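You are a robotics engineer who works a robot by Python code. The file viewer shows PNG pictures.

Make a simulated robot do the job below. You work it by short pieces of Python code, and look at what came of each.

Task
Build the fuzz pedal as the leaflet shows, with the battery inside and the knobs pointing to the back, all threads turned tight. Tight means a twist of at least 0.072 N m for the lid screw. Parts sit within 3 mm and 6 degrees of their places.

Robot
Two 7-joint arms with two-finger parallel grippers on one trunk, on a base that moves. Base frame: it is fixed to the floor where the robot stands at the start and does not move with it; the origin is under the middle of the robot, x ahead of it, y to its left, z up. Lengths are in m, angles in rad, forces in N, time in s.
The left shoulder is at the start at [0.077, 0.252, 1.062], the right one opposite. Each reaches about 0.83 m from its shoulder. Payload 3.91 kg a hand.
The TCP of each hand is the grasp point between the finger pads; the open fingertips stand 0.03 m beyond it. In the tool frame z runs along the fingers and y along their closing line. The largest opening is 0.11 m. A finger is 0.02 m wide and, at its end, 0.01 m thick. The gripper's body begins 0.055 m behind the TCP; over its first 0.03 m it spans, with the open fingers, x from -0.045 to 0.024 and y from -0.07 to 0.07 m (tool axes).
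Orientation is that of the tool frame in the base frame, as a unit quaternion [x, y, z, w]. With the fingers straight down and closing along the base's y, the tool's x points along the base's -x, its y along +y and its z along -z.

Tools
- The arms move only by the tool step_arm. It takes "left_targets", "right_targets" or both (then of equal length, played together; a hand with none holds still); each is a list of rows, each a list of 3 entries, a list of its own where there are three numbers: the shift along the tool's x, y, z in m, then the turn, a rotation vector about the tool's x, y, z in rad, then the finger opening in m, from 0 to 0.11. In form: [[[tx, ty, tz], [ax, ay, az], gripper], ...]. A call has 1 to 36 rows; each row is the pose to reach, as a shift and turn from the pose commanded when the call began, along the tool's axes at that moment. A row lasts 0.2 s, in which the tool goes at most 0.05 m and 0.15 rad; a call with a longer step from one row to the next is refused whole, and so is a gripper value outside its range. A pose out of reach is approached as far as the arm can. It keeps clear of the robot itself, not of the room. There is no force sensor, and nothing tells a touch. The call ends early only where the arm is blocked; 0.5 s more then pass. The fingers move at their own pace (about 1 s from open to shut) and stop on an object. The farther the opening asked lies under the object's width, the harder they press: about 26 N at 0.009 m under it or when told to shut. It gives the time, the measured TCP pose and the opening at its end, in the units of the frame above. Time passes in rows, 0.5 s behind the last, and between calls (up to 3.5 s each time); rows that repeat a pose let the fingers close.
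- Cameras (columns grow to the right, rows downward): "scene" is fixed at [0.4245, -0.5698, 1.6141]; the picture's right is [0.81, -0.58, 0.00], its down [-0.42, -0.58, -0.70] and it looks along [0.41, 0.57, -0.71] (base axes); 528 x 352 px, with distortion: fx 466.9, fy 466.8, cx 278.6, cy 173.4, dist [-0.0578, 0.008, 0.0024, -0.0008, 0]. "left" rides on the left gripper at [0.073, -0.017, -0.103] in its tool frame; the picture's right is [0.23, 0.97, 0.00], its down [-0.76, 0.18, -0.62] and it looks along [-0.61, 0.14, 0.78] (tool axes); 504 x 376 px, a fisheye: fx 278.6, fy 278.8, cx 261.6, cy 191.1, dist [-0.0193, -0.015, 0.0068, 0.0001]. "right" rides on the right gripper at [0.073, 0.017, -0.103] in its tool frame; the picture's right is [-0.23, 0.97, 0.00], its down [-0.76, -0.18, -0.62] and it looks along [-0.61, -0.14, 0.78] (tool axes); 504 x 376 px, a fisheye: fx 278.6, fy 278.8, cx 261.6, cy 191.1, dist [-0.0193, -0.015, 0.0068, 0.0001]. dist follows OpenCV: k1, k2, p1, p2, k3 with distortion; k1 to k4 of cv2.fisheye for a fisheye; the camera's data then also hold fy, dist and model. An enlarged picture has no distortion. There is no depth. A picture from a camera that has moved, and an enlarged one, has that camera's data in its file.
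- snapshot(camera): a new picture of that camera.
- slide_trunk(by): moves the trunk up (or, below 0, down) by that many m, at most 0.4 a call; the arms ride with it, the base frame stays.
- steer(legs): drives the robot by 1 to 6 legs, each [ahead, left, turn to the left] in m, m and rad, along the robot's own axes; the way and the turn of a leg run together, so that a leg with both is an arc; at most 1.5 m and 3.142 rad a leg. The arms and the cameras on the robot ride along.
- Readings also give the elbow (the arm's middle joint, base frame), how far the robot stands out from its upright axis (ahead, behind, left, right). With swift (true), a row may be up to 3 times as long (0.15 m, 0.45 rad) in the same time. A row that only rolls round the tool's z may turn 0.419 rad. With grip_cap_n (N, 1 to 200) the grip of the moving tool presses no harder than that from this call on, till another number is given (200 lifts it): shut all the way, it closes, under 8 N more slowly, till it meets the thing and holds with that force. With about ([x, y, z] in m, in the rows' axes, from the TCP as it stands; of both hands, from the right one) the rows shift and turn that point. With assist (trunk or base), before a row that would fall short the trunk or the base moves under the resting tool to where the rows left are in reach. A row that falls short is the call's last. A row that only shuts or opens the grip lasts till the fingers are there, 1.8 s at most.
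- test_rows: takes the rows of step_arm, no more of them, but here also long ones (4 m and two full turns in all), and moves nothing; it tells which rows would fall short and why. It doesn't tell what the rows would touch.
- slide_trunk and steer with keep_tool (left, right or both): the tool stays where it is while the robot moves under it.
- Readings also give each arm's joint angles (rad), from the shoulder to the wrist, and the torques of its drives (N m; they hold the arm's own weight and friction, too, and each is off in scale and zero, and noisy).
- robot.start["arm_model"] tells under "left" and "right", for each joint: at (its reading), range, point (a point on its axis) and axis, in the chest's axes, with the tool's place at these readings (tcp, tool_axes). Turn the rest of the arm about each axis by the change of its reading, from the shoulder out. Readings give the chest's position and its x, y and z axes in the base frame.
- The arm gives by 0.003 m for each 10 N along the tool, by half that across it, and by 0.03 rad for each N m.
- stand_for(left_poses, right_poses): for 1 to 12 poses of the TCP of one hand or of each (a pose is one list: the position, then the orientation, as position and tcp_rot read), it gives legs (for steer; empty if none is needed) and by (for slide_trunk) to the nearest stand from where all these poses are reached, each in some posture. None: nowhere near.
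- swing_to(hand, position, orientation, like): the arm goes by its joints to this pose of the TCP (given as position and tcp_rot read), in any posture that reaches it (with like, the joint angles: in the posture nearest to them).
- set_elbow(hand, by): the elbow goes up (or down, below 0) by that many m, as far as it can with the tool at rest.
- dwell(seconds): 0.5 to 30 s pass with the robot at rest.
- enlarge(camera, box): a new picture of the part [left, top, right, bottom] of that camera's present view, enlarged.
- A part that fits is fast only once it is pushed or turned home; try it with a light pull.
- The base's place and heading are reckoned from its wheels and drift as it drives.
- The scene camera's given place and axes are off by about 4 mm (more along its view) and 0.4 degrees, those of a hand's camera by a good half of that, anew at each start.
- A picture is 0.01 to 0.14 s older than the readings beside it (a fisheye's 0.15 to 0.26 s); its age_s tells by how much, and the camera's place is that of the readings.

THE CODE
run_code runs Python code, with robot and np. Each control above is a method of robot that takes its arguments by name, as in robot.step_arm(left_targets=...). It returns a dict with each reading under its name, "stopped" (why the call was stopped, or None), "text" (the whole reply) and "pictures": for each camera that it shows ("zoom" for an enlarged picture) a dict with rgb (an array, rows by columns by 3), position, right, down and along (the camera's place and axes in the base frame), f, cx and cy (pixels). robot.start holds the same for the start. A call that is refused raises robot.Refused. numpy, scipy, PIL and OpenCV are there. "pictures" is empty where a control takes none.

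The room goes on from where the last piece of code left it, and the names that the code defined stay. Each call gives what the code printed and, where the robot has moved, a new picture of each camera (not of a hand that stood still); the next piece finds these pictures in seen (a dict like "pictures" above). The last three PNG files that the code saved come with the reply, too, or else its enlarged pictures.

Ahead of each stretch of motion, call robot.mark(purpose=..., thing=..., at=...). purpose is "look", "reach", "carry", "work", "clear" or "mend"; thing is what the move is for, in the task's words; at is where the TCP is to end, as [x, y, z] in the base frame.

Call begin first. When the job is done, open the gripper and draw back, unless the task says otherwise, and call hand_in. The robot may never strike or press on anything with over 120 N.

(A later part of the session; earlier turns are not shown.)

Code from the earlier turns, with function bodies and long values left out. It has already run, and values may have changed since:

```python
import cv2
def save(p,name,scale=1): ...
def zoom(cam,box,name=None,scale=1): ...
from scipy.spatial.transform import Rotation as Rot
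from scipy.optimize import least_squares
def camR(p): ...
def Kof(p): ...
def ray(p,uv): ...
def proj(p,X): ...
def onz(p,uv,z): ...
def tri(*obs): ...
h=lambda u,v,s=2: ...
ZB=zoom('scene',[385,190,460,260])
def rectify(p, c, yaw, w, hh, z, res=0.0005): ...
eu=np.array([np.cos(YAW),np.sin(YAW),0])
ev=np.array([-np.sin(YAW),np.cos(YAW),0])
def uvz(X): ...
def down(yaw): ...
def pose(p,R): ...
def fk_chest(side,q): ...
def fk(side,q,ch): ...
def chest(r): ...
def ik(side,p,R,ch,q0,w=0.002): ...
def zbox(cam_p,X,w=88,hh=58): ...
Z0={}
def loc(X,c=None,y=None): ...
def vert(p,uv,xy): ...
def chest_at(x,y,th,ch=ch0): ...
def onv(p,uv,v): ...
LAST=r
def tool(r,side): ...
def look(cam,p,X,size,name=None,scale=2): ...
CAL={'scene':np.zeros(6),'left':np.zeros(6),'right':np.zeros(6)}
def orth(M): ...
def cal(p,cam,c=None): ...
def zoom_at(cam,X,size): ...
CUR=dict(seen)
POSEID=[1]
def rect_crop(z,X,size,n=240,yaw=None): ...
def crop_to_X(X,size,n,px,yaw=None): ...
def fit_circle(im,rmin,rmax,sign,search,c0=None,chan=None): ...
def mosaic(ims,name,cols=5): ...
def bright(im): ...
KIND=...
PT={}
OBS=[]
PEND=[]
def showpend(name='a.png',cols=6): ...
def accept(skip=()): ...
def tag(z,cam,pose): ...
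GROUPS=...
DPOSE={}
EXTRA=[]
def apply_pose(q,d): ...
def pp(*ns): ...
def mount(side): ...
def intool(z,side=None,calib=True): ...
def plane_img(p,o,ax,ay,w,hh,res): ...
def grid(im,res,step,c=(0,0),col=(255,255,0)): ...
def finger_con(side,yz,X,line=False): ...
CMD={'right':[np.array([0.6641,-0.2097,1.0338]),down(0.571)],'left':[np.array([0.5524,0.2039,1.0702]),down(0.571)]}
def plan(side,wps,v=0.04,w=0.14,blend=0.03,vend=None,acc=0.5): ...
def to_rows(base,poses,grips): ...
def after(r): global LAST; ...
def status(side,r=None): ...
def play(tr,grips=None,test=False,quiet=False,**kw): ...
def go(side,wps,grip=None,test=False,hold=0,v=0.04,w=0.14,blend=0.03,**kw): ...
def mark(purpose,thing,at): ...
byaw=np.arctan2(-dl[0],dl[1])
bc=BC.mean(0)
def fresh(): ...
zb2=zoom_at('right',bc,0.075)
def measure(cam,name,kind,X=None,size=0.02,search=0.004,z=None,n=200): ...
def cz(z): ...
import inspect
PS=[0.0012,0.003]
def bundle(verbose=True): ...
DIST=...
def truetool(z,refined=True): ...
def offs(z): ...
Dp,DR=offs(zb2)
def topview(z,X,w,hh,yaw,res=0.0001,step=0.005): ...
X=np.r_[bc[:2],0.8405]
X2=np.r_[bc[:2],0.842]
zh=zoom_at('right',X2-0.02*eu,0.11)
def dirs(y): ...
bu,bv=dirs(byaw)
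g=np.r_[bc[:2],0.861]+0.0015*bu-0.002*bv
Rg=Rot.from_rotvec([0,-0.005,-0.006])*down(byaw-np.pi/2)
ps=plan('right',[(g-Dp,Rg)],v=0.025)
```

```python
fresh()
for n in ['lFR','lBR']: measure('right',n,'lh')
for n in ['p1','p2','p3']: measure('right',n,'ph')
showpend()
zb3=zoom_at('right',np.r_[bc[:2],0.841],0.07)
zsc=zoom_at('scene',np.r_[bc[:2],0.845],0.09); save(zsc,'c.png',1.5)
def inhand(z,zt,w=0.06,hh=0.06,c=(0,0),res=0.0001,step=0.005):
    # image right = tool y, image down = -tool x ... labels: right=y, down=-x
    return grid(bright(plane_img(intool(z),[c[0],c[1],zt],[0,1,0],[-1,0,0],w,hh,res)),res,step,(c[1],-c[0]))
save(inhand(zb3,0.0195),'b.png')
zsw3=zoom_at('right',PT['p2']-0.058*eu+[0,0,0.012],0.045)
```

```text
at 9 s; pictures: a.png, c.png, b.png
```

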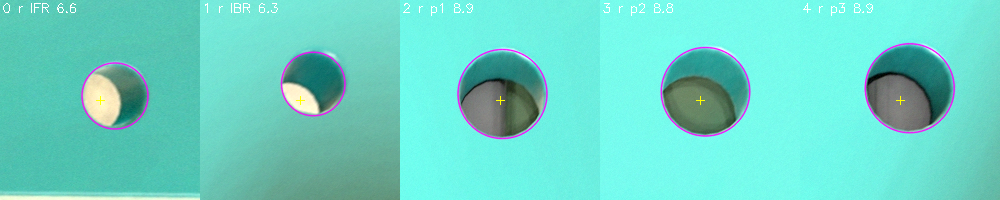

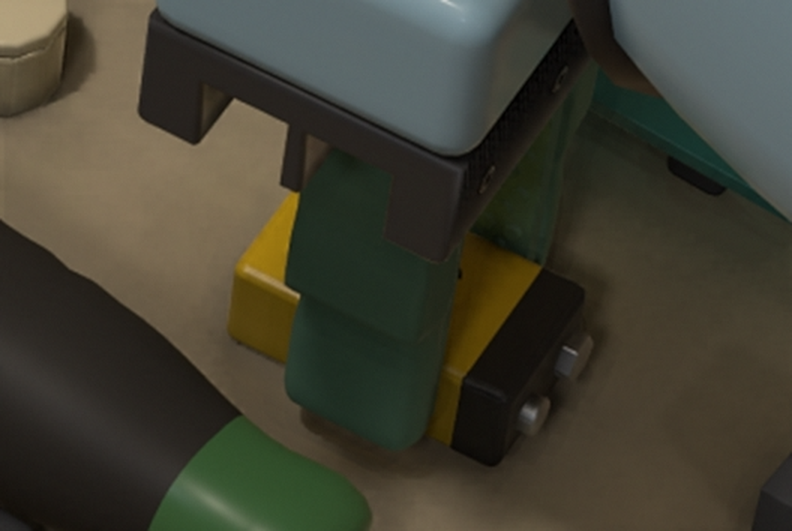

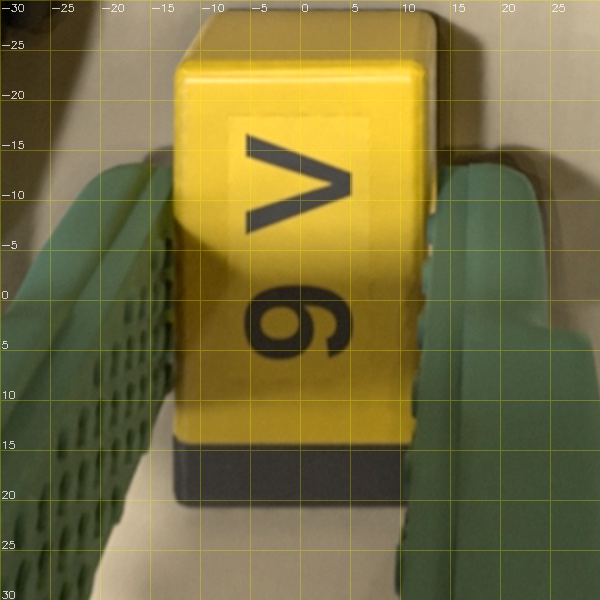

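```python
accept(); SD=bundle(); Dp,DR=offs(zb3)
def encframe(keys=None):
    Bq=np.array([PT[n] for n in (keys or GROUPS[0])]); c=Bq.mean(0); du=(Bq[0]-Bq[1]+Bq[2]-Bq[3])/2; dv=(Bq[0]-Bq[2]+Bq[1]-Bq[3])/2
    return c,(np.arctan2(du[1],du[0])*0.1+np.arctan2(-dv[0],dv[1])*0.125)/0.225
Ec,Ey=encframe(); print(Ec,np.degrees(Ey))
def E(u,v,z): return Ec+Rot.from_euler('z',Ey).apply([u/1000,v/1000,z/1000])
hov=E(-28,0,50); p0=CMD['right'][0]
mark('carry','battery',E(-28,0,2))
wps=[(p0+[0,0,0.06],down(byaw-np.pi/2+0.1)),(0.74*eu-0.36*ev+[0,0,0.95],down(Ey-0.2)),(hov+[0,0,0.025]-0.02*ev,down(Ey+np.pi/2-0.15)),(hov,down(Ey+np.pi/2))]
r=go('right',wps,test=True)
if 'every row' in r['text']: go('right',wps)
```

```text
scene [ 5.8  4.8 -2.4 -4.3  4.5  3.5] +- [2.2 2.  1.1 1.8 2.2 1.7]
left [-0.7 -0.4  1.4 -1.  -0.4 -0.4] +- [0.4 0.4 0.4 2.2 2.2 2.1]
right [ 1.9 -0.6  0.8  0.4  1.3 -2.8] +- [0.4 0.5 0.5 2.2 2.2 2.2]
cost 10.6 rms mm 0.06 worst [('s3', 'right', 2, 0.2), ('s1', 'scene', 0, 0.14), ('s1', 'right', 2, 0.12), ('s3', 'right', 1, 0.11), ('s2', 'right', 2, 0.1)]
{('left', 1): [0.9, -0.4, 0.3, -1.1, -5.7, -1.7], ('right', 1): [-0.3, -0.1, 0.1, -1.6, 0.7, -2.1], ('right', 2): [-0.8, 0.5, 0.1, 0.4, 4.0, 14.7], ('right', 3): [0.2, 0.1, -0.5, 3.1, 1.6, -2.0]}
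  true     [1.5 0.5 0.1] [3.1 3.5 0.9]
  picture  [1.5 0.1 0.8] [-0.   1.9  2.9]
  reading  [ 0.7  0.7 -0. ] [-1.1  3.4 -0.8]
  fk       [0.5 0.3 0.4] [-0.8  2.3 -1. ]
[ 0.7041 -0.0042  0.8615] 15.417775667078262
25 rows; every row is in reach
right t 14.5 pos [ 0.6773 -0.0126  0.9118] err mm [ 0.2 -1.   0.3] rot mrad [ 2. -1. -2.] grip 0.0252 q [2.135, 0.291, -1.447, 1.847, -1.539, 1.689, -2.85] elbow [ 0.709 -0.494  1.065] tq [17.85, -0.5, 7.81, -1.33, 0.22, 0.0, 0.09] chestz 1.0704
at 14 s; pictures: scene, right
```

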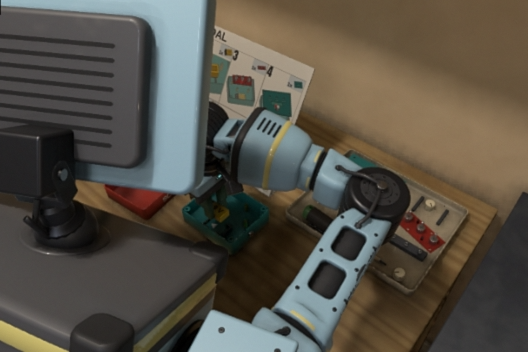

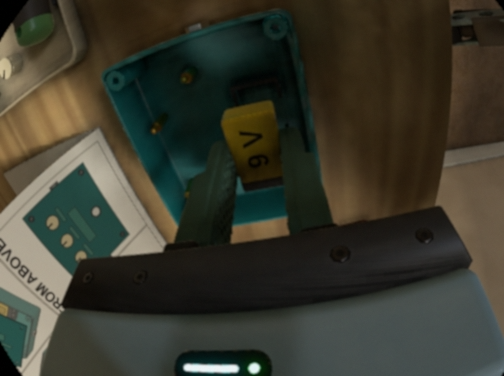

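```python
fresh()
for n in ['bFR','bBR']: measure('right',n,'boss')
measure('right','kA','knob',size=0.036)
for n in ['bBL','bFL','bBR','bFR']: measure('left',n,'boss')
showpend()
zh4=zoom_at('right',E(-25,-10,-27),0.075)
zp={}
for n,X in dict(nFL=E(11,18,-7),nBR=E(45,-18,-7),nFR=E(11,-45,-7)).items(): PT[n]=X; zp[n]=zoom_at('right',X-[0,0,0.006],0.026)
save(np.hstack([bright(zp[n]['rgb']) for n in ['nBR','nFR']]),'b.png')
X=E(-28,0,-27.3)
save(np.hstack([topview(zh4,X,0.07,0.045,Ey,0.000125),topview(Z0['encF'],X,0.07,0.045,Ey,0.000125)]),'c.png')
```

```text
at 14 s; pictures: a.png, b.png, c.png
```

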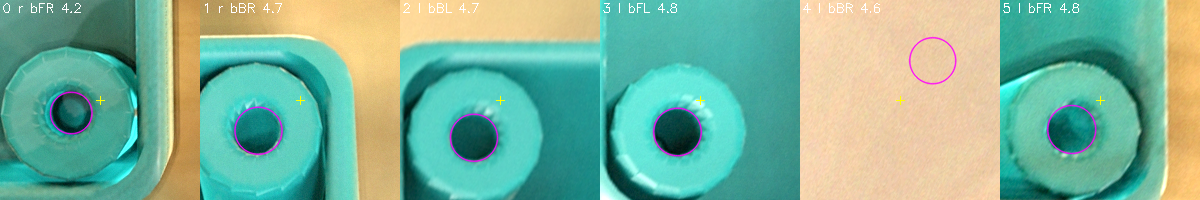

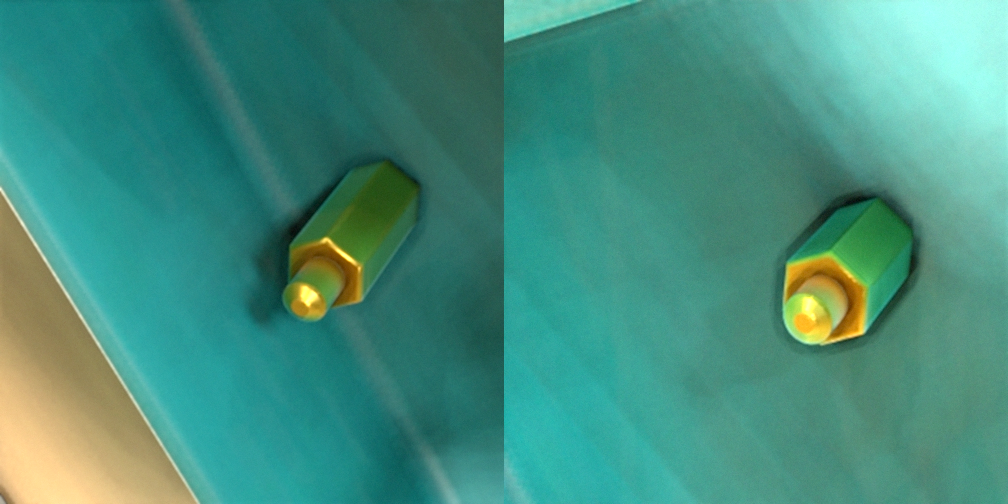

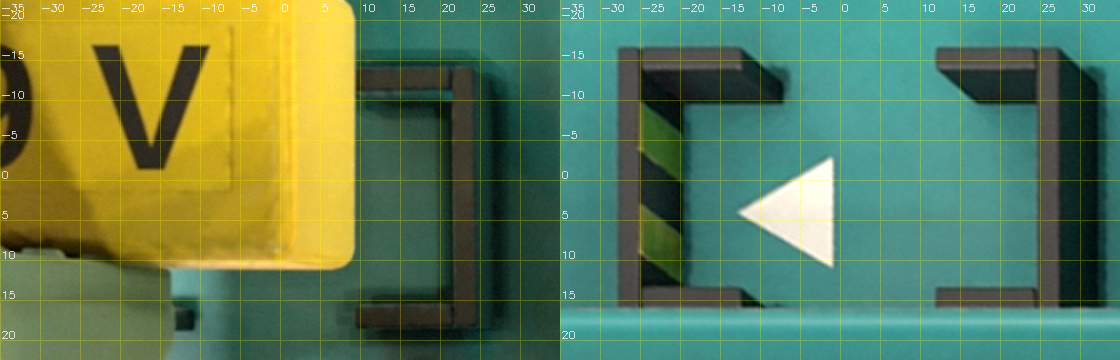

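```python
accept(skip=(0,4))
KIND['bossO']=(0.0064,0.0068,0)
measure('right','bFR','bossO',X=PT['bFR']+0.003*ev-0.001*eu,size=0.022,search=0.0015)
showpend(); accept()
def addobs(name,z,uv,sig=0.00015): OBS.append(dict(name=name,z={k:v for k,v in z.items() if k!='rgb'},uv=np.array(uv,float),sig=sig))
addobs('nBR',zp['nBR'],(302,306)); addobs('nFR',zp['nFR'],(806-504,323))
a=Z0['encF']
addobs('nFL',a,h(558,72),0.0003); addobs('nBR',a,h(930,50),0.0003); addobs('nFR',a,h(912,304),0.0003)
GROUPS.append(['nFL','nBR','nFR'])
SD=bundle(); Dp,DR=offs(zh4); Ec,Ey=encframe(); print(Ec,np.degrees(Ey))
def El(X): return Rot.from_euler('z',-Ey).apply(np.array(X)-Ec)*1000
for n in ['nFL','nBR','nFR']: print(n,El(PT[n]))
X=E(-28,0,-27.3)
save(np.hstack([topview(zh4,X,0.07,0.045,Ey,0.000125),topview(Z0['encF'],X,0.07,0.045,Ey,0.000125)]),'c.png')
```

```text
scene [ 5.6  4.9 -2.  -4.4  3.7  2.7] +- [2.1 1.9 1.  1.8 2.1 1.5]
left [-0.7 -0.5  1.5 -1.5 -0.7 -0.8] +- [0.3 0.4 0.4 2.1 2.  2. ]
right [ 2.  -0.5  0.7  0.6  0.8 -3.1] +- [0.3 0.4 0.5 2.2 2.1 2.1]
cost 18.9 rms mm 0.067 worst [('nBR', 'scene', 0, 0.23), ('s3', 'right', 2, 0.16), ('nFR', 'scene', 0, 0.15), ('s1', 'scene', 0, 0.14), ('s3', 'right', 1, 0.11)]
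{('left', 1): [0.2, -0.0, 0.1, -0.9, -4.7, -0.7], ('right', 1): [-0.4, 0.2, -0.2, -1.3, 1.6, -0.5], ('right', 2): [-1.2, 0.9, -0.2, 1.9, 4.9, 16.3], ('right', 3): [-0.3, 0.7, -0.9, 4.1, 2.2, -0.5], ('left', 4): [0.8, -0.3, 0.0, -0.5, -4.6, -0.7], ('right', 4): [0.8, -1.7, 1.3, -3.5, -5.9, -9.7]}
  true     [ 2.  -2.7  0.3] [ -5.6  -8.9 -11.5]
  picture  [-0.1 -0.6 -0.8] [-2.1 -3.  -1.8]
  reading  [ 0.2 -1.   0.3] [ 1.6 -1.2 -2.5]
  fk       [-0.2 -0.3 -0.8] [ 1.4 -0.7 -2.8]
[ 0.7035 -0.0036  0.8611] 15.490113269904766
nFL [11.4829 18.5542 -9.6115]
nBR [ 45.2304 -17.6856  -9.6128]
nFR [ 11.2535 -44.6391  -9.6103]
at 14 s; pictures: a.png, c.png
```

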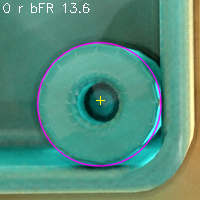

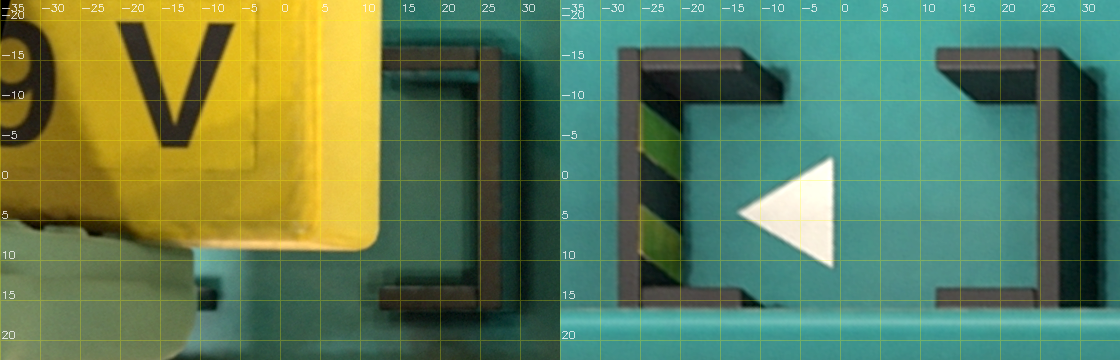

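```python
tp=E(-27.9,0.2,12); tR=down(Ey+np.pi/2)
go('right',[(tp-Dp+[0,0,0.015],DR.inv()*tR),(tp-Dp,DR.inv()*tR)],v=0.02,blend=0.01,hold=1)
```

```text
right t 15.7 pos [ 0.6738 -0.008   0.8723] err mm [-0.7  0.2 -0.5] rot mrad [ 1. -4.  2.] grip 0.0252 q [2.073, 0.284, -1.494, 1.845, -1.611, 1.637, -2.869] elbow [ 0.708 -0.492  1.043] tq [18.09, -0.08, 7.04, -0.22, 0.06, -0.16, 0.06] chestz 1.0704
at 16 s; pictures: scene, right
```

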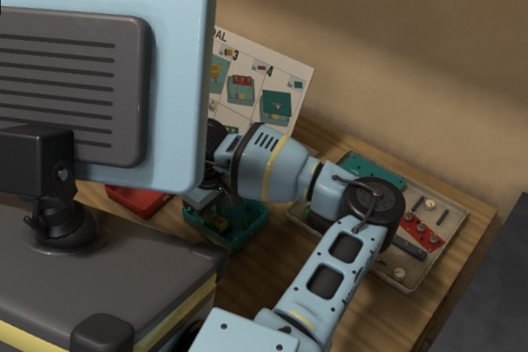

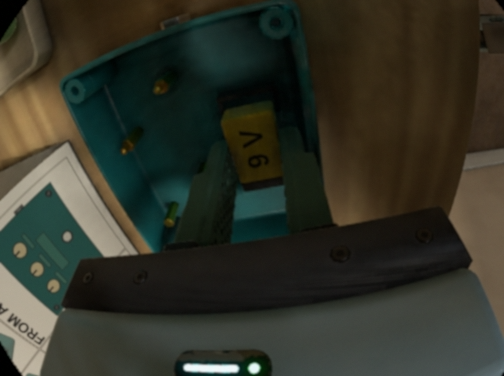

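```python
fresh()
measure('right','bFR','bossO',size=0.022,search=0.003); measure('right','bBR','bossO',size=0.022,search=0.003)
showpend()
zh5=zoom_at('right',E(-25,-10,-27),0.06)
for n in ['nBR','nFR']: zp[n]=zoom_at('right',PT[n],0.016)
ims=[]
for n in ['nBR','nFR']:
    im=bright(zp[n]['rgb']); u=proj(cal(zp[n],'right'),PT[n]); print(n,u); cv2.drawMarker(im,(int(u[0]),int(u[1])),(255,0,255),0,10); ims.append(im)
save(np.hstack(ims),'b.png')
save(inhand(zh5,0.039,0.05,0.07,c=(0.005,0)),'c.png')
```

```text
nBR [255.0924 252.9092]
nFR [260.6932 259.7136]
at 16 s; pictures: a.png, b.png, c.png
```

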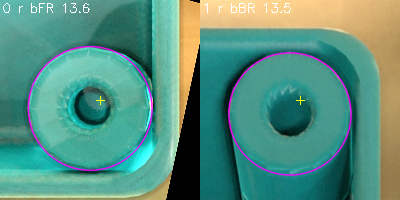

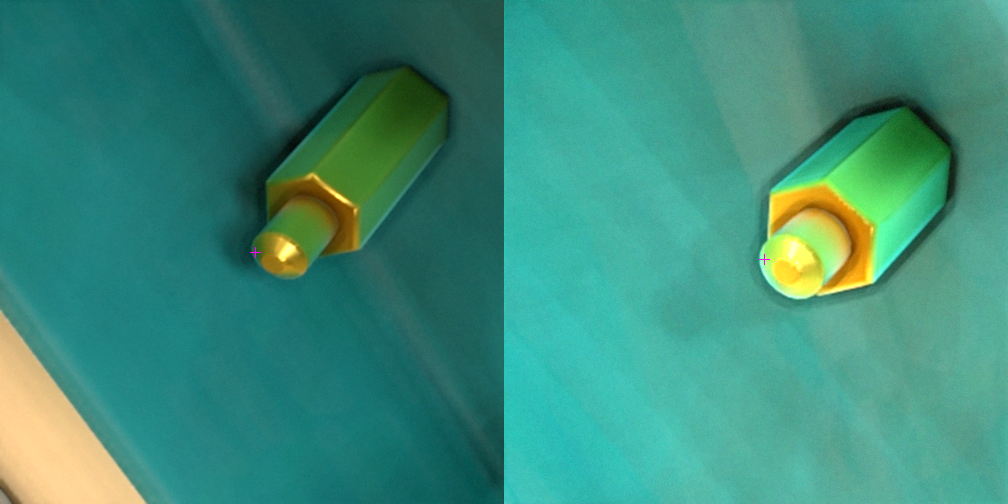

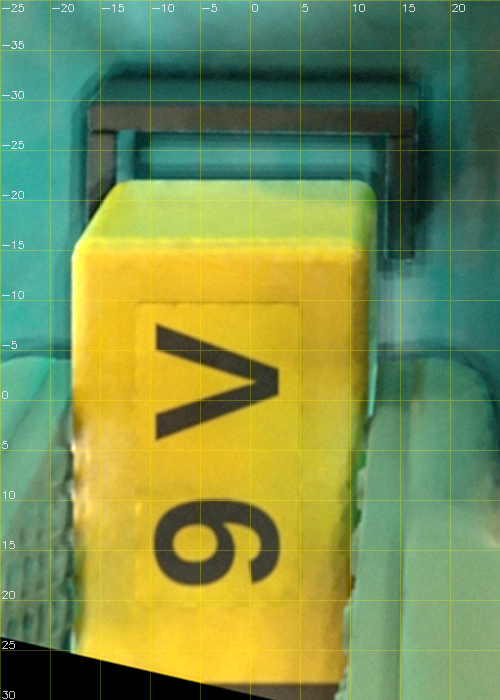

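```python
accept(); addobs('nBR',zp['nBR'],(280,262)); addobs('nFR',zp['nFR'],(790-504,270))
SD=bundle(); Dp,DR=offs(zh5); Ec,Ey=encframe(); print(Ec,np.degrees(Ey))
p,R=truetool(zh5); print('tcp in enc',El(p),'yaw err',(R*down(Ey+np.pi/2).inv()).as_rotvec()*1000)
print('battery bottom centre',El(p+R.apply([0,0,0.036])),'butt',El(p+R.apply([0.024,0,0.036])))
print('holder end in tool',R.inv().apply(E(-27.9,-24.5,-27.3)-p)*1000)
```

```text
scene [ 5.4  5.  -1.9 -4.4  3.7  2.8] +- [2.1 1.9 1.  1.8 2.1 1.5]
left [-0.7 -0.5  1.5 -1.6 -0.8 -0.7] +- [0.3 0.4 0.4 2.1 2.  2. ]
right [ 2.  -0.5  0.6  0.7  0.8 -3.3] +- [0.3 0.4 0.5 2.1 2.1 2. ]
cost 20.1 rms mm 0.07 worst [('nBR', 'scene', 0, 0.27), ('nFR', 'scene', 0, 0.17), ('s3', 'right', 2, 0.16), ('s1', 'scene', 0, 0.13), ('s3', 'right', 1, 0.12)]
{('right', 1): [-0.5, 0.3, -0.3, -1.2, 1.9, -0.5], ('right', 2): [-1.3, 1.0, -0.3, 2.2, 5.2, 16.2], ('right', 3): [-0.4, 0.8, -1.0, 4.3, 2.4, -0.6], ('left', 4): [0.8, -0.2, 0.0, -0.3, -4.2, -0.6], ('right', 4): [0.6, -1.6, 1.2, -3.3, -5.4, -9.6], ('right', 5): [0.7, -0.5, 0.4, -1.4, -2.3, -1.1]}
  true     [ 1.3 -0.8  0.6] [-3.1 -5.7  2.1]
  picture  [ 0.3 -0.1  0.4] [-1.7 -3.4  3.2]
  reading  [-0.7  0.2 -0.5] [ 0.8 -3.7  1.9]
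  fk       [-0.7  0.4 -0.1] [-0.7 -3.7  2.9]
[ 0.7033 -0.0035  0.861 ] 15.488201390324841
tcp in enc [-27.9358   1.9667  12.3998] yaw err [ 2.5207  3.1902 13.5827]
battery bottom centre [-28.0231   2.0843 -23.5999] butt [-27.6972 -21.9134 -23.679 ]
holder end in tool [26.5955  0.2293 39.613 ]
at 16 s; pictures: none, as the robot has not moved
```

```python
eU,eV=dirs(Ey)
p0,R0c=CMD['right']; R1=Rot.from_rotvec([0,0,-0.008])*R0c; p1=p0-0.0019*eV+0.0001*eU
ps=[(p1-[0,0,0.0005],R1),(p1-[0,0,0.002],R1)]+[(p1-[0,0,d],R1) for d in [0.005,0.008,0.011,0.013,0.014]]
r=play({'right':ps})
```

```text
right t 17.4 pos [ 0.6746 -0.0093  0.8631] err mm [-0.5  0.7  4.3] rot mrad [ 2. -5.  3.] grip 0.0252 q [2.056, 0.29, -1.506, 1.848, -1.634, 1.625, -2.864] elbow [ 0.707 -0.49   1.037] tq [14.73, -1.01, 5.01, -1.14, -0.08, -0.4, 0.13] chestz 1.0705
at 17 s; pictures: scene, right
```

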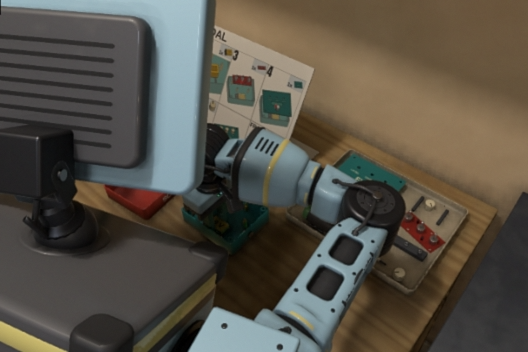

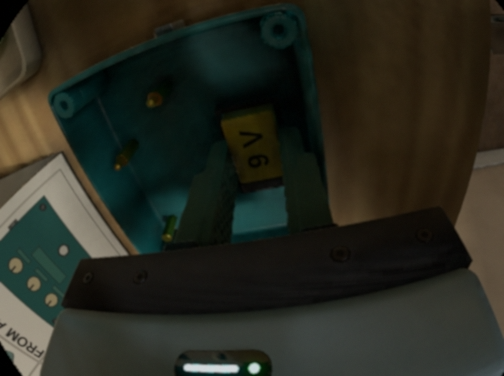

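```python
fresh()
measure('right','bFR','bossO',size=0.022,search=0.003); measure('right','bBR','bossO',size=0.022,search=0.003)
zh6=zoom_at('right',E(-28,-5,-22),0.055)
zl6=zoom_at('left',E(-28,0,-22),0.075); zs6=zoom_at('scene',E(-28,0,-22),0.07)
save(np.hstack([bright(zl6['rgb']),cv2.resize(bright(zs6['rgb']),(752,504))]),'b.png')
save(np.hstack([inhand(zh6,0.0195,0.05,0.07,c=(0.005,0)),inhand(zh6,0.030,0.05,0.07,c=(0.005,0))]),'c.png')
print([ (o['X']-PT[o['name']])*1000 for o in PEND]); accept(); SD=bundle(False); offs(zh6); p,R=truetool(zh6); print(El(p))
```

```text
[array([-2.5225,  1.5041,  0.    ]), array([-2.0299,  1.269 ,  0.    ])]
  true     [ 1.1 -0.9  2.5] [-3.5 -7.4  4.3]
  picture  [-0.8  0.3  3.2] [-1.1 -4.1  2.6]
  reading  [-0.5  0.7  4.3] [ 2.4 -4.9  2.7]
  fk       [-0.   0.8  4. ] [ 1.2 -6.6  2.3]
[-28.0386   0.0358   0.3378]
at 17 s; pictures: b.png, c.png
```

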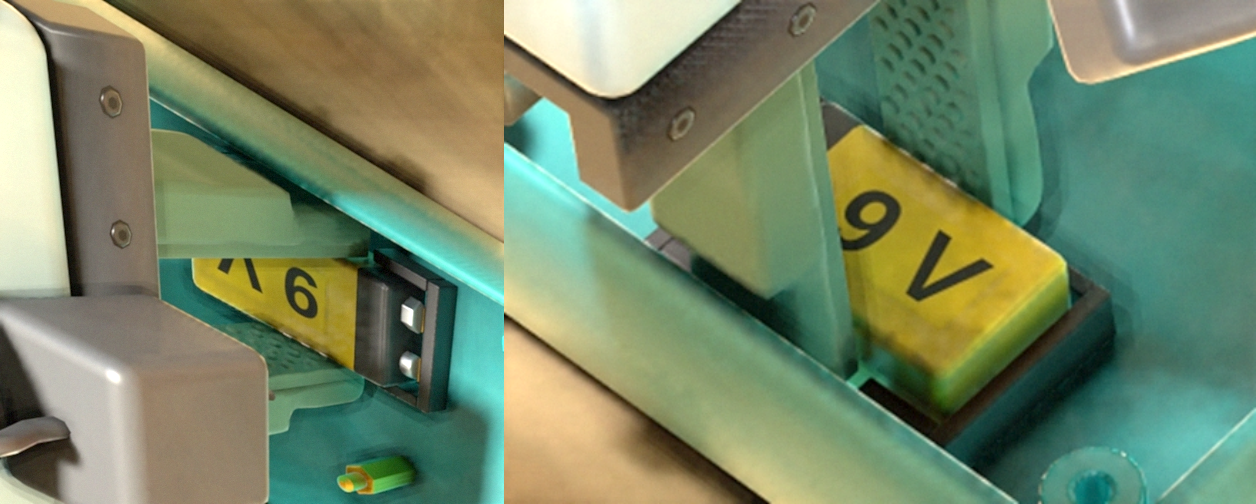

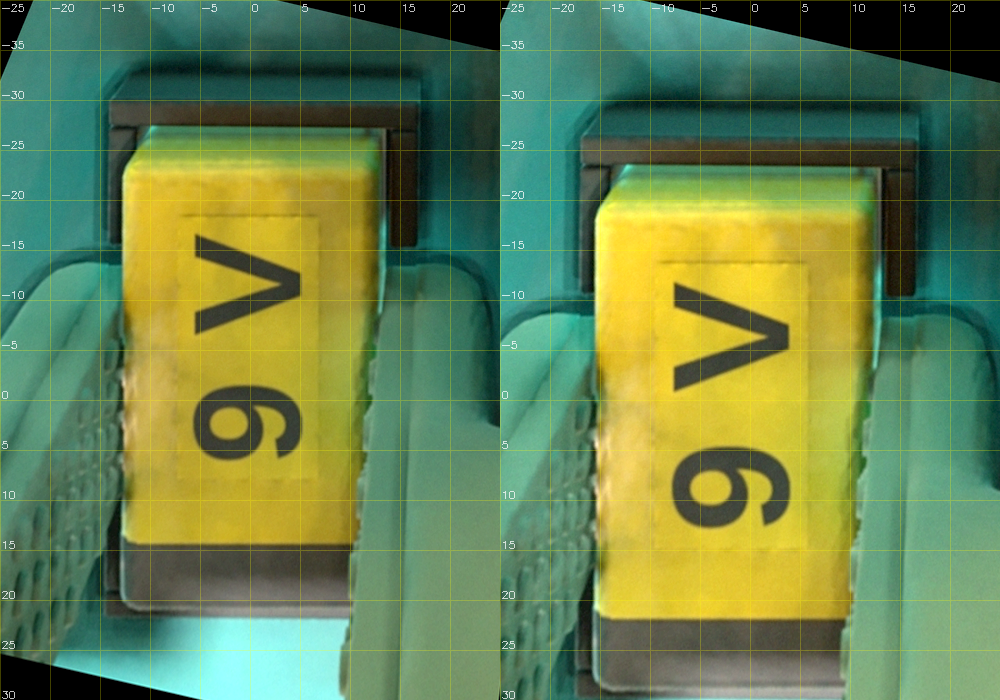

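```python
cB=cz(ZB)
hb=np.array([PT[n] for n in ['hFL','hBR','hFR']]); d=hb[0]-hb[2]; Byaw=np.arctan2(-d[0],d[1]); print(np.degrees(Byaw),np.linalg.norm(d))
Bu,Bv=dirs(Byaw); Bc=hb[2]+0.045*Bv+0.017*Bu; print(Bc,[(np.array([(x-Bc)@Bu,(x-Bc)@Bv])*1000).round(1) for x in hb])
print('pot top',(vert(cB,h(511,372),Bc)-Bc)*1000,'shaft top',(vert(cB,h(528,322),Bc)-Bc)*1000)
p0,R0c=CMD['right']
mark('clear','battery',p0+[0,0,0.06])
p1=p0+[0,0,0.003]+0.0007*eU
r=play({'right':[(p1,R0c),(p1,R0c)]},{'right':[0.0,0.031]})
hov=np.r_[Bc[:2],0.925]
mark('reach','circuit board',np.r_[Bc[:2],0.858])
wps=[(p1+[0,0,0.06],R0c),(0.72*eu-0.33*ev+[0,0,0.96],down(Ey+0.1)),(hov+[0,0,0.02]-0.02*eu,down(Byaw-np.pi/2+0.15)),(hov,down(Byaw-np.pi/2))]
r=go('right',wps,test=True)
if 'every row' in r['text']: go('right',wps)
```

```text
-1.4934713715140906 0.06295739853246728
[ 1.0168 -0.2684  0.8255] [array([-17.,  18.]), array([ 16.9, -18. ]), array([-17., -45.])]
pot top [-0.0288  0.0553 13.8484] shaft top [-0.1094  0.2097 30.4042]
right t 18.2 pos [ 0.6751 -0.0099  0.8611] err mm [-0.7 -0.1 -0.7] rot mrad [ 0. -1. -0.] grip 0.0314 q [2.053, 0.293, -1.506, 1.845, -1.63, 1.621, -2.871] elbow [ 0.708 -0.492  1.036] tq [17.7, 0.9, 6.82, -1.21, -0.42, -0.1, 0.06] chestz 1.0715
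29 rows; every row is in reach
right t 24.4 pos [ 1.0175 -0.2677  0.9267] err mm [0.7 0.7 1.7] rot mrad [3. 3. 1.] grip 0.0309 q [2.155, 0.946, -1.463, 1.34, -1.581, 1.702, -0.579] elbow [ 0.659 -0.7    1.077] tq [17.73, -0.14, 6.86, -0.5, -0.05, -0.26, 0.13] chestz 1.0774
at 24 s; pictures: scene, right
```

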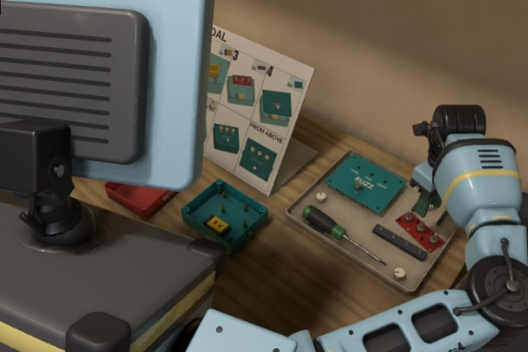

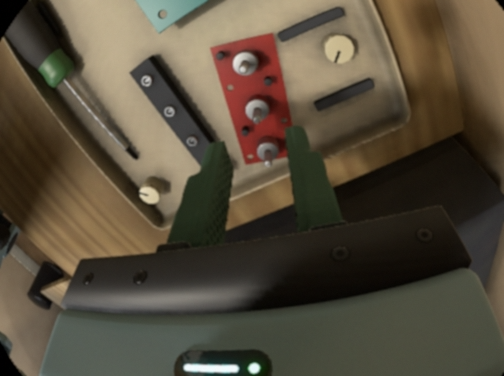

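```python
fresh()
ZE2=tag(zoom('scene',[178,172,278,258]),'scene',POSEID[0]); save(ZE2,'b.png',2)
for n in GROUPS[0]: o=measure('scene',n,'boss',z=ZE2); print(n,El(o['X']).round(2))
for n in ['hFL','hBR','hFR']: measure('right',n,'bh',size=0.016)
for n in ['s1','s2','s3']: measure('right',n,'screw')
for n in ['kB','kC']: measure('right',n,'knob',size=0.036)
measure('right','lFR','lh')
showpend(cols=7)
zbd=zoom_at('right',Bc,0.11); save(zbd,'c.png',2)
```

```text
bBL [48.02 63.59  0.07]
bFL [-51.89  63.73   0.07]
bBR [ 47.93 -61.34   0.05]
bFR [-51.93 -61.23   0.07]
at 24 s; pictures: b.png, a.png, c.png
```

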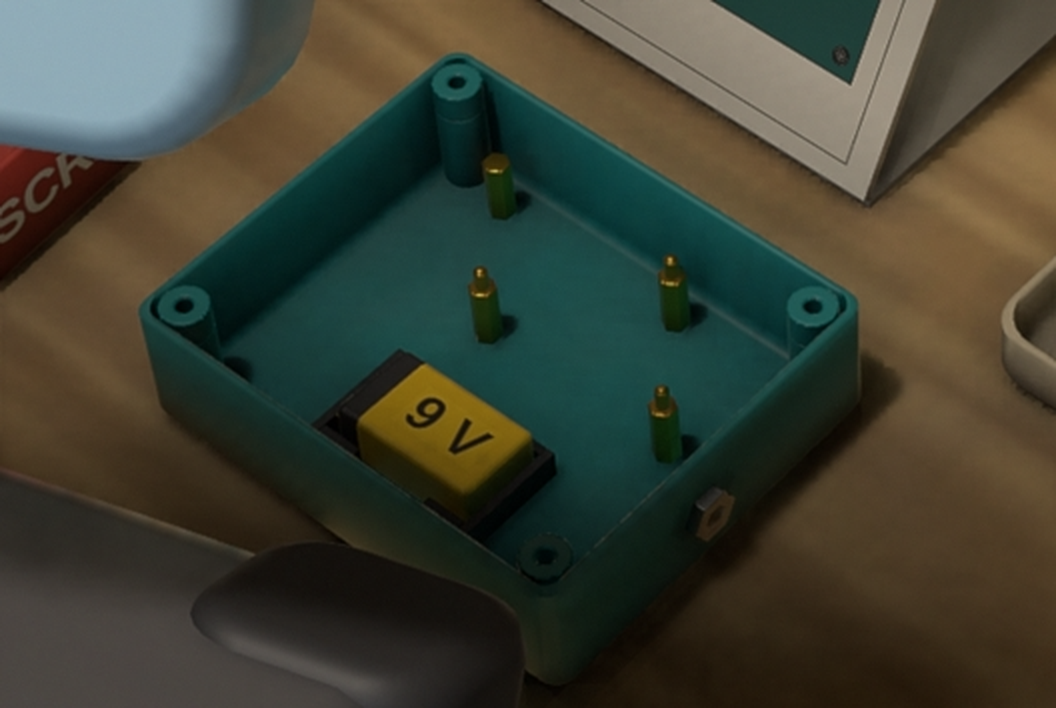

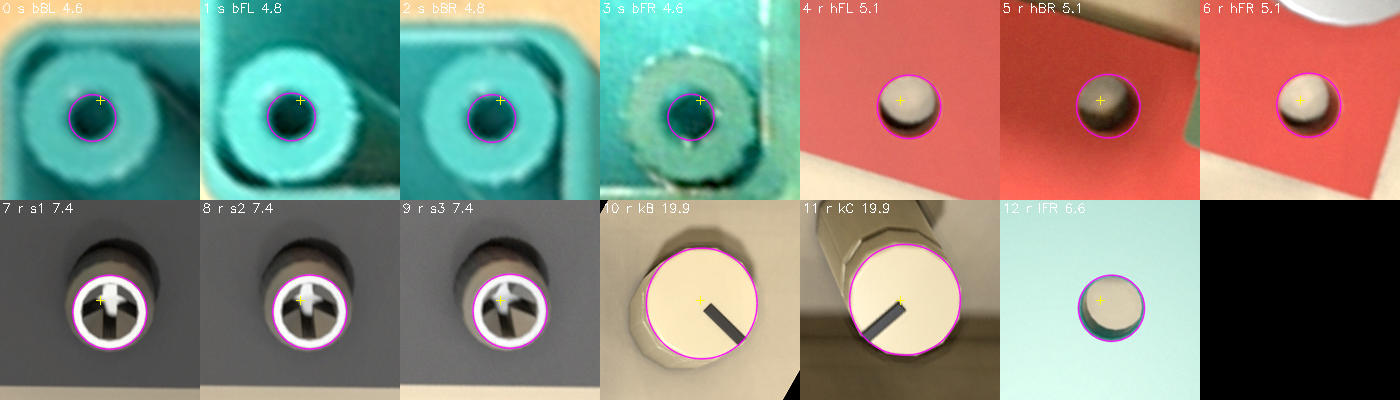

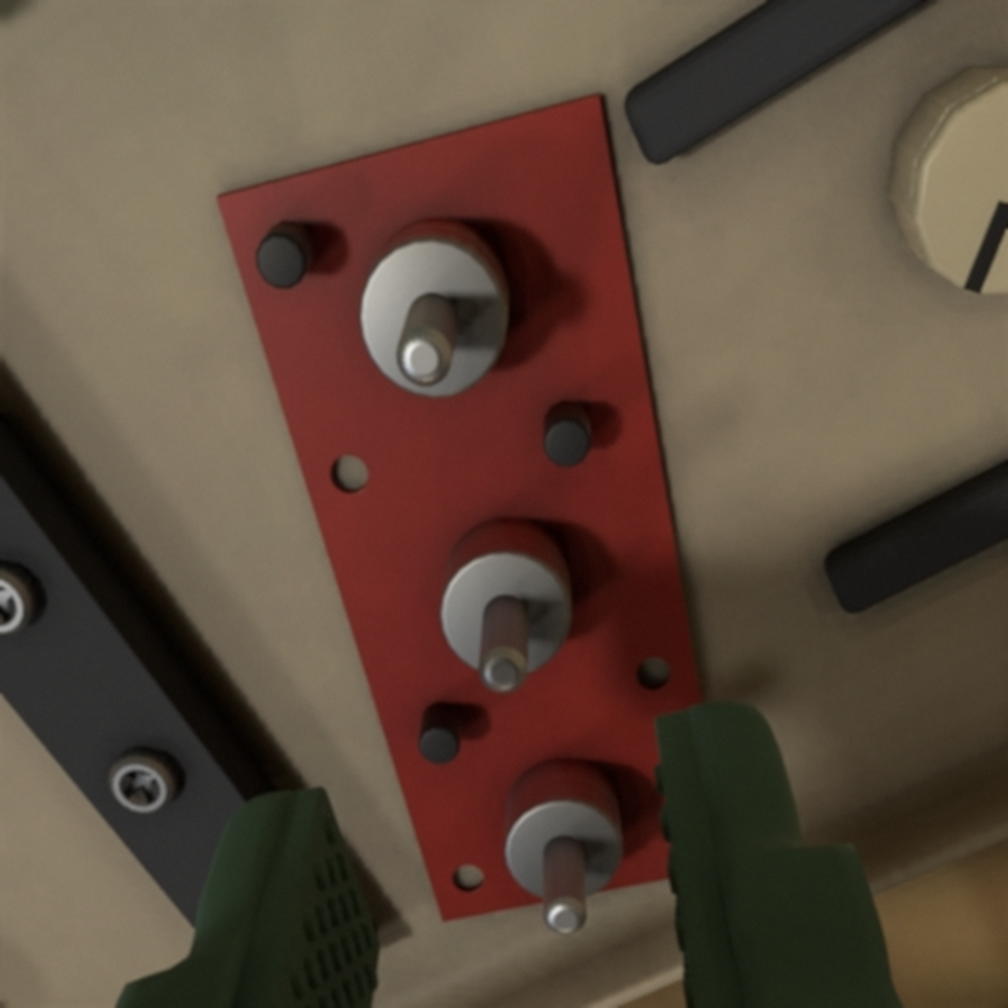

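```python
EL=np.array([[50,62.5,0],[-50,62.5,0],[50,-62.5,0],[-50,-62.5,0]])/1000
def fit2d(L,W):
    L=np.array(L)[:,:2]; W=np.array(W); a=L-L.mean(0); b=W[:,:2]-W[:,:2].mean(0)
    y=np.arctan2((a[:,0]*b[:,1]-a[:,1]*b[:,0]).sum(),(a*b).sum()); c=W[:,:2].mean(0)-Rot.from_euler('z',y).apply(np.r_[L.mean(0),0])[:2]
    return np.r_[c,W[:,2].mean()],y
encS=[o['X'] for o in PEND[:4]]
for o in PEND[7:10]: o['name']='t'+o['name'][1]; PT[o['name']]=o['X']+[0,0,0.001]; o['sig']=0.00015
GROUPS.append(['t1','t2','t3','t4'])
accept(skip=(0,1,2,3))
OBS[:]=[o for o in OBS if not(o['z']['pose']==6 and o['z']['cam']=='right')]
SD=bundle(); Dp,DR=offs(zbd)
for n in GROUPS[0]: measure('scene',n,'boss',z=ZE2)
Ec,Ey=fit2d(EL,[o['X'] for o in PEND]); PEND.clear(); print(Ec,np.degrees(Ey))
hb=np.array([PT[n] for n in ['hFL','hBR','hFR']]); Bc,Byaw=fit2d(np.array([[-17,18],[17,-18],[-17,-45]])/1000,hb); print(Bc,np.degrees(Byaw)); pp('hFL','kB','kC')
c=cz(zbd); cB=cz(ZB)
print('shaft tops',[(tri((c,h(*a)),(cB,h(*b)))[0]-Bc)*1000 for a,b in [((421,357),(401,210)),((503,673),(528,321)),((565,915),(661,438))]])
print('cap top',(tri((c,h(567,441)),(cB,h(482,303)))[0]-Bc)*1000)
save(topview(zbd,Bc+[0,0,0.013],0.11,0.06,Byaw,0.000125),'a.png')
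zl7=zoom_at('left',E(-28,0,-22),0.075)
X=E(-28,0,-19)
save(np.hstack([topview(ZE2,X,0.065,0.045,Ey,0.000125),topview(zl7,X,0.065,0.045,Ey,0.000125)]),'b.png')
```

```text
scene [ 4.6  5.3 -1.8 -4.4  4.4  3. ] +- [1.9 1.8 0.9 1.7 1.9 1.3]
left [-0.7 -0.5  1.5 -1.7 -0.9 -0.6] +- [0.3 0.4 0.4 2.1 2.  2. ]
right [ 2.1 -0.5  0.6  0.9  0.5 -2.8] +- [0.3 0.4 0.5 2.  2.  1.9]
cost 21.4 rms mm 0.076 worst [('nBR', 'scene', 0, 0.27), ('s3', 'right', 2, 0.2), ('s3', 'right', 1, 0.18), ('nFR', 'scene', 0, 0.16), ('s2', 'right', 1, 0.16)]
{('right', 3): [-0.7, 0.7, -1.0, 3.9, 2.8, -1.0], ('left', 4): [0.8, -0.2, -0.0, -0.2, -4.1, -0.9], ('right', 4): [0.6, -1.6, 1.1, -3.5, -5.0, -9.6], ('right', 5): [0.6, -0.6, 0.2, -1.6, -1.9, -1.1], ('right', 6): [1.7, -0.9, -0.5, -2.4, -3.3, 1.7], ('right', 8): [0.4, 0.3, 0.5, 0.9, -0.5, -2.2]}
  true     [ 1.7  0.1 -0.4] [2.9 3.6 1.6]
  picture  [ 1.4 -0.3 -0.9] [1.9 4.1 3.8]
  reading  [0.7 0.7 1.7] [2.9 2.8 0.6]
  fk       [ 1.5 -0.2  0.2] [ 1.   4.4 -0.4]
[ 0.7013 -0.0031  0.8608] 15.424933781421235
[ 1.0168 -0.2688  0.8255] -1.55390707252457
hFL [ 1.0003 -0.2503  0.8255] [0.6 0.6 0.7]
kB [ 1.0823 -0.2358  0.8402] [0.7 0.7 0.7]
kC [ 0.8996 -0.3195  0.8402] [0.7 0.6 0.7]
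shaft tops [array([ 0.8438, 36.134 , 30.4516]), array([-0.08  ,  0.1503, 30.7775]), array([ -0.9299, -35.5198,  30.4147])]
cap top [12.591  18.0795  9.063 ]
at 24 s; pictures: a.png, b.png
```

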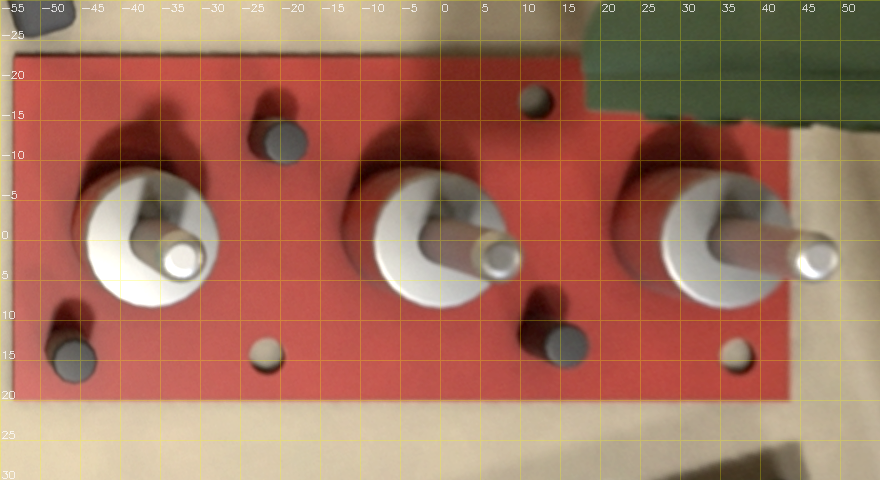

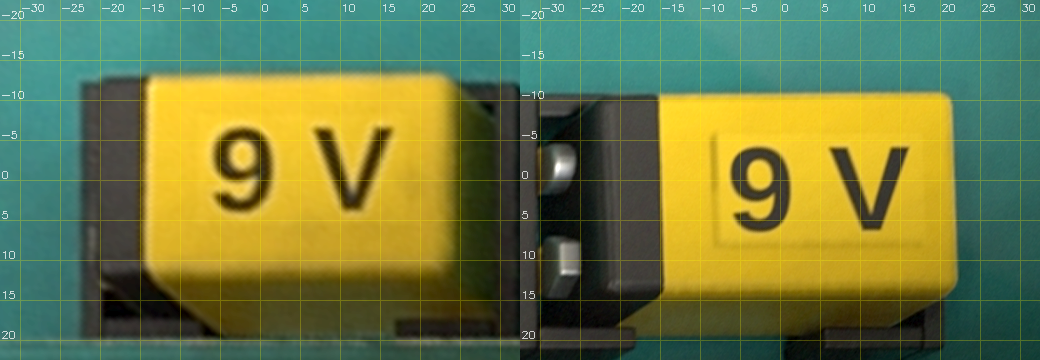

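```python
g=Bc+[0,0,0.0315]
Rg=Rot.from_rotvec([-0.003,-0.0036,0])*down(Byaw-np.pi/2)
ps=plan('right',[(g-Dp,Rg)],v=0.025)
r=play({'right':ps+[ps[-1]]*2},{'right':[0.031]*(len(ps)+1)+[0.0]})
```

```text
right t 26.4 pos [ 1.0157 -0.2694  0.8572] err mm [ 0.6 -0.5 -0.2] rot mrad [-1. -1.  4.] grip 0.0155 q [2.033, 0.958, -1.484, 1.37, -1.632, 1.571, -0.567] elbow [ 0.656 -0.707  1.048] tq [17.52, 0.5, 6.87, -0.68, -0.01, -0.19, 0.02] chestz 1.0774
at 26 s; pictures: scene, right
```

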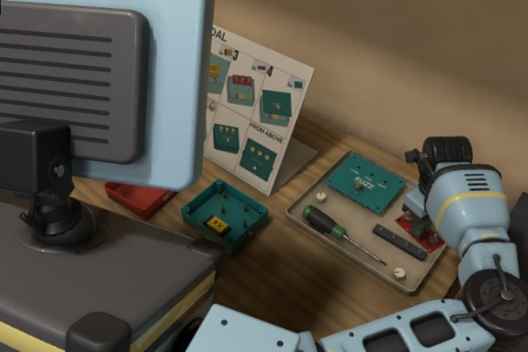

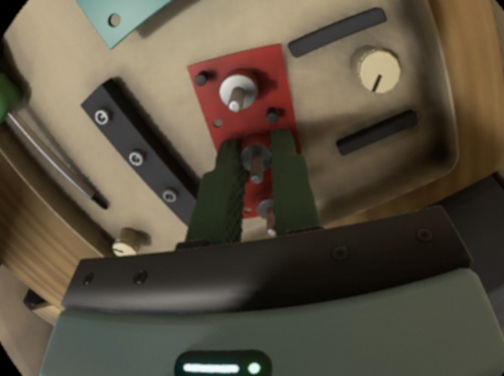

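```python
fresh()
KIND['top']=(0.0035,0.0039,-1)
for n in ['t1','t2','t3']: measure('right',n,'top',size=0.016,search=0.003)
measure('right','kB','knob',size=0.036); measure('right','lFR','lh')
showpend(); zbd2=zoom_at('right',Bc+0.015*Bv,0.085); save(inhand(zbd2,0.0315,0.06,0.11,c=(0,0),res=0.000125),'b.png')
accept(); SD=bundle(False); Dp,DR=offs(zbd2)
p0,R0c=CMD['right']
hov=E(28.2,0,8+31.5+1.6)
mark('carry','circuit board',E(28.2,0,16.5))
wps=[(p0+[0,0,0.07],R0c),(0.76*eu-0.33*ev+[0,0,0.95],down(Ey-np.pi/2-0.05)),(hov+[0,0,0.03],down(Ey-np.pi/2)),(hov,down(Ey-np.pi/2))]
r=go('right',wps,test=True)
if 'every row' in r['text']: go('right',wps)
```

```text
true     [ 1.3 -0.5 -1.6] [-1.7  0.6  3.4]
  picture  [ 1.8 -0.7 -2. ] [-2.6 -0.6  3.6]
  reading  [ 0.6 -0.5 -0.2] [-1.3 -0.6  4.5]
  fk       [ 0.6  0.2 -0.9] [-2.4  0.2  3.9]
15 rows; every row is in reach
right t 29.8 pos [0.7268 0.0046 0.903 ] err mm [-1.6  0.2  1.1] rot mrad [6. 1. 0.] grip 0.0155 q [2.128, 0.304, -1.491, 1.682, -1.564, 1.648, 0.11] elbow [ 0.708 -0.496  1.068] tq [19.73, 0.1, 7.03, -0.77, 0.01, -0.24, 0.05] chestz 1.0769
at 30 s; pictures: scene, right, a.png, b.png
```

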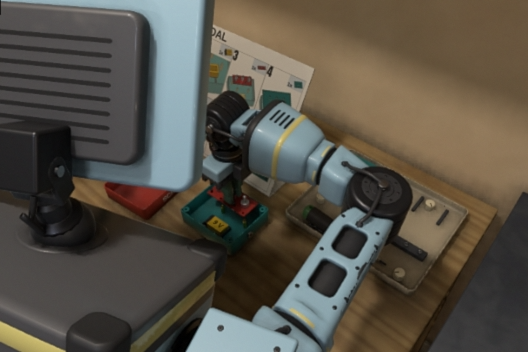

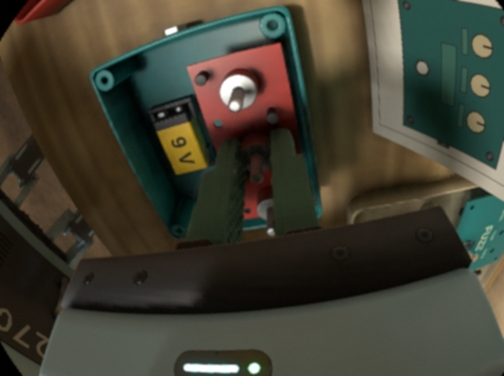

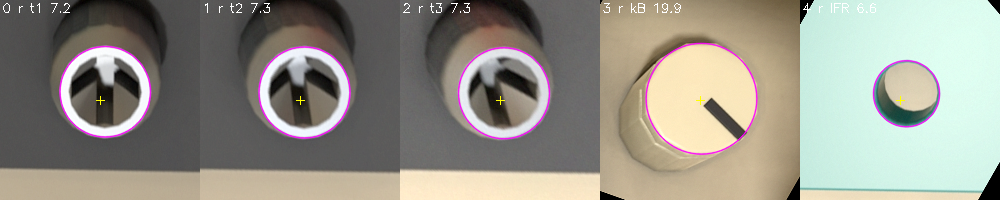

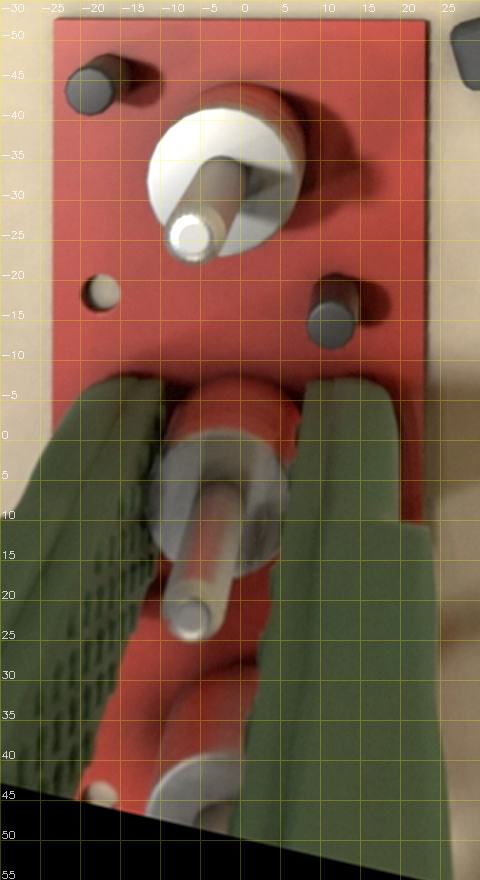

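```python
fresh()
def pictool(side):
    z=dict(CUR[side]); z['cam']=side; z['pose']=-1; return truetool(z,False)
def pnp(obs,p0,R0_,sp=0.005,sr=(0.006,0.006,0.05),sig=0.00012):
    """obs: (local point, zoom, uv); pose of the object in the tool frame; sr about tool axes"""
    rays=[ray(intool(z),uv) for _,z,uv in obs]; Lp=np.array([o[0] for o in obs]); O=np.array([r[0] for r in rays]); Dd=np.array([r[1] for r in rays])
    def rs(x):
        w=p0+x[:3]+(Rot.from_rotvec(x[3:])*R0_).apply(Lp)-O; return w-Dd*(w*Dd).sum(1)[:,None]
    s=least_squares(lambda x:np.r_[rs(x).ravel()/sig,x[:3]/sp,x[3:]/np.array(sr)],np.zeros(6),x_scale=0.001)
    sd=np.sqrt(np.diag(np.linalg.inv(s.jac.T@s.jac)))
    print('pnp res mm',(np.linalg.norm(rs(s.x),axis=1)*1000).round(2),'dx',(s.x*1000).round(1),'sd',(sd*1000).round(1))
    return p0+s.x[:3],Rot.from_rotvec(s.x[3:])*R0_
Rflat=down(-np.pi/2).inv()   # object axes (u,v,z) in the tool frame at yaw -90
tp,tR=pictool('right')
BLOC={'hFL':np.array([-17,18,0])/1000,'hFR':np.array([-17,-45,0])/1000,'sh1':np.array([0,36,30.5])/1000,'sh2':np.array([0,0,30.5])/1000,'sh3':np.array([0,-36,30.5])/1000,'pb1':np.array([0,36,13.3])/1000}
KIND['shaft']=(0.0019,0.0023,0); KIND['potb']=(0.0082,0.0086,-1)
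bp0=np.array([0.0,0,0.0305])
obsB=[]
for n,k,sz in [('hFL','bh',0.014),('hFR','bh',0.014),('sh1','shaft',0.014),('sh2','shaft',0.014),('pb1','potb',0.026)]:
    o=measure('right',n,k,X=tp+tR.apply(bp0+Rflat.apply(BLOC[n])),size=sz,search=0.002); obsB.append((BLOC[n],o['z'],o['uv']))
obsE=[]
for i,n in enumerate(GROUPS[0]):
    if n=='bBR': continue
    o=measure('right',n,'bossO' if n!='bFR' else 'boss',X=E(*(EL[i]*1000)),size=0.024,search=0.004); obsE.append((EL[i],o['z'],o['uv']))
showpend(cols=4); PEND.clear()
bp,bR=pnp(obsB,bp0,Rflat,sr=(0.01,0.01,0.05))
ep,eR=pnp(obsE,tR.inv().apply(Ec-tp),tR.inv()*Rot.from_euler('z',Ey))
print('board in enc',eR.inv().apply(bp-ep)*1000,(eR.inv()*bR).as_rotvec()*1000,'tcp in enc',eR.inv().apply(-ep)*1000)
print('CMD in enc',El(CMD['right'][0]))
```

```text
pnp res mm [0.11 0.1  0.17 0.13 0.04] dx [ 1.  -0.1 -0.9 -1.   4.6  4.5] sd [0.2 0.1 0.4 3.7 2.9 1.9]
pnp res mm [0. 0. 0.] dx [-0.1 -0.3  1.6 -0.1 -0.4  0.9] sd [0.1 0.1 0.3 5.9 2.2 1. ]
board in enc [28.4593  2.4133 12.8333] [ 9.3822 -1.9471 -1.1684] tcp in enc [28.5066  1.2662 42.4569]
CMD in enc [28.2  0.  41.1]
at 30 s; pictures: a.png
```

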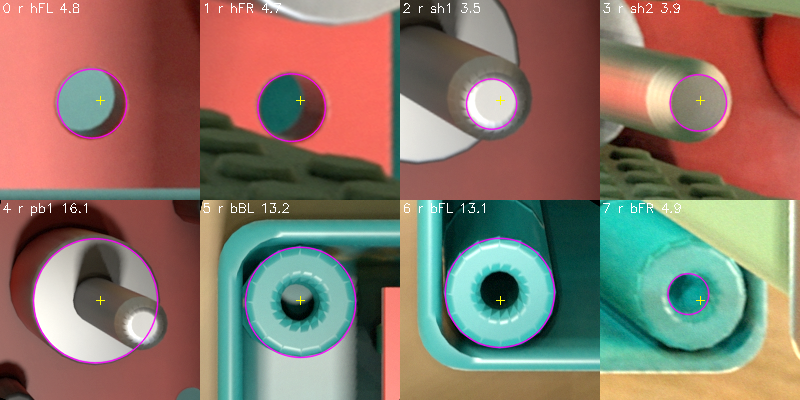

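```python
lc,ly=fit2d(EL,[PT[n] for n in ['lBL','lFL','lBR','lFR']]); print('lid',lc,np.degrees(ly),[Rot.from_euler('z',-ly).apply(PT[n]-lc)*1000 for n in ['p1','p2','p3']])
eU,eV=dirs(Ey); p0,R0c=CMD['right']; R1=Rot.from_rotvec(-0.006*eU)*R0c
p1=p0-0.0002*eU-0.0021*eV
go('right',[(p1-[0,0,0.006],R1),(p1-[0,0,0.019],R1)],v=0.012,blend=0.004)
```

```text
lid [ 1.0093 -0.1071  0.8433] 14.587091921007964 [array([28.157 , 36.009 ,  0.0017]), array([28.1513,  0.0283, -0.0144]), array([ 28.0518, -36.0592,   0.0145])]
right t 31.0 pos [0.7288 0.002  0.885 ] err mm [-0.  -0.3  2.1] rot mrad [-3.  0.  2.] grip 0.0155 q [2.101, 0.305, -1.513, 1.684, -1.59, 1.632, 0.108] elbow [ 0.707 -0.496  1.06 ] tq [18.0, -0.48, 6.58, -0.82, -0.19, -0.12, 0.13] chestz 1.0769
at 31 s; pictures: scene, right
```

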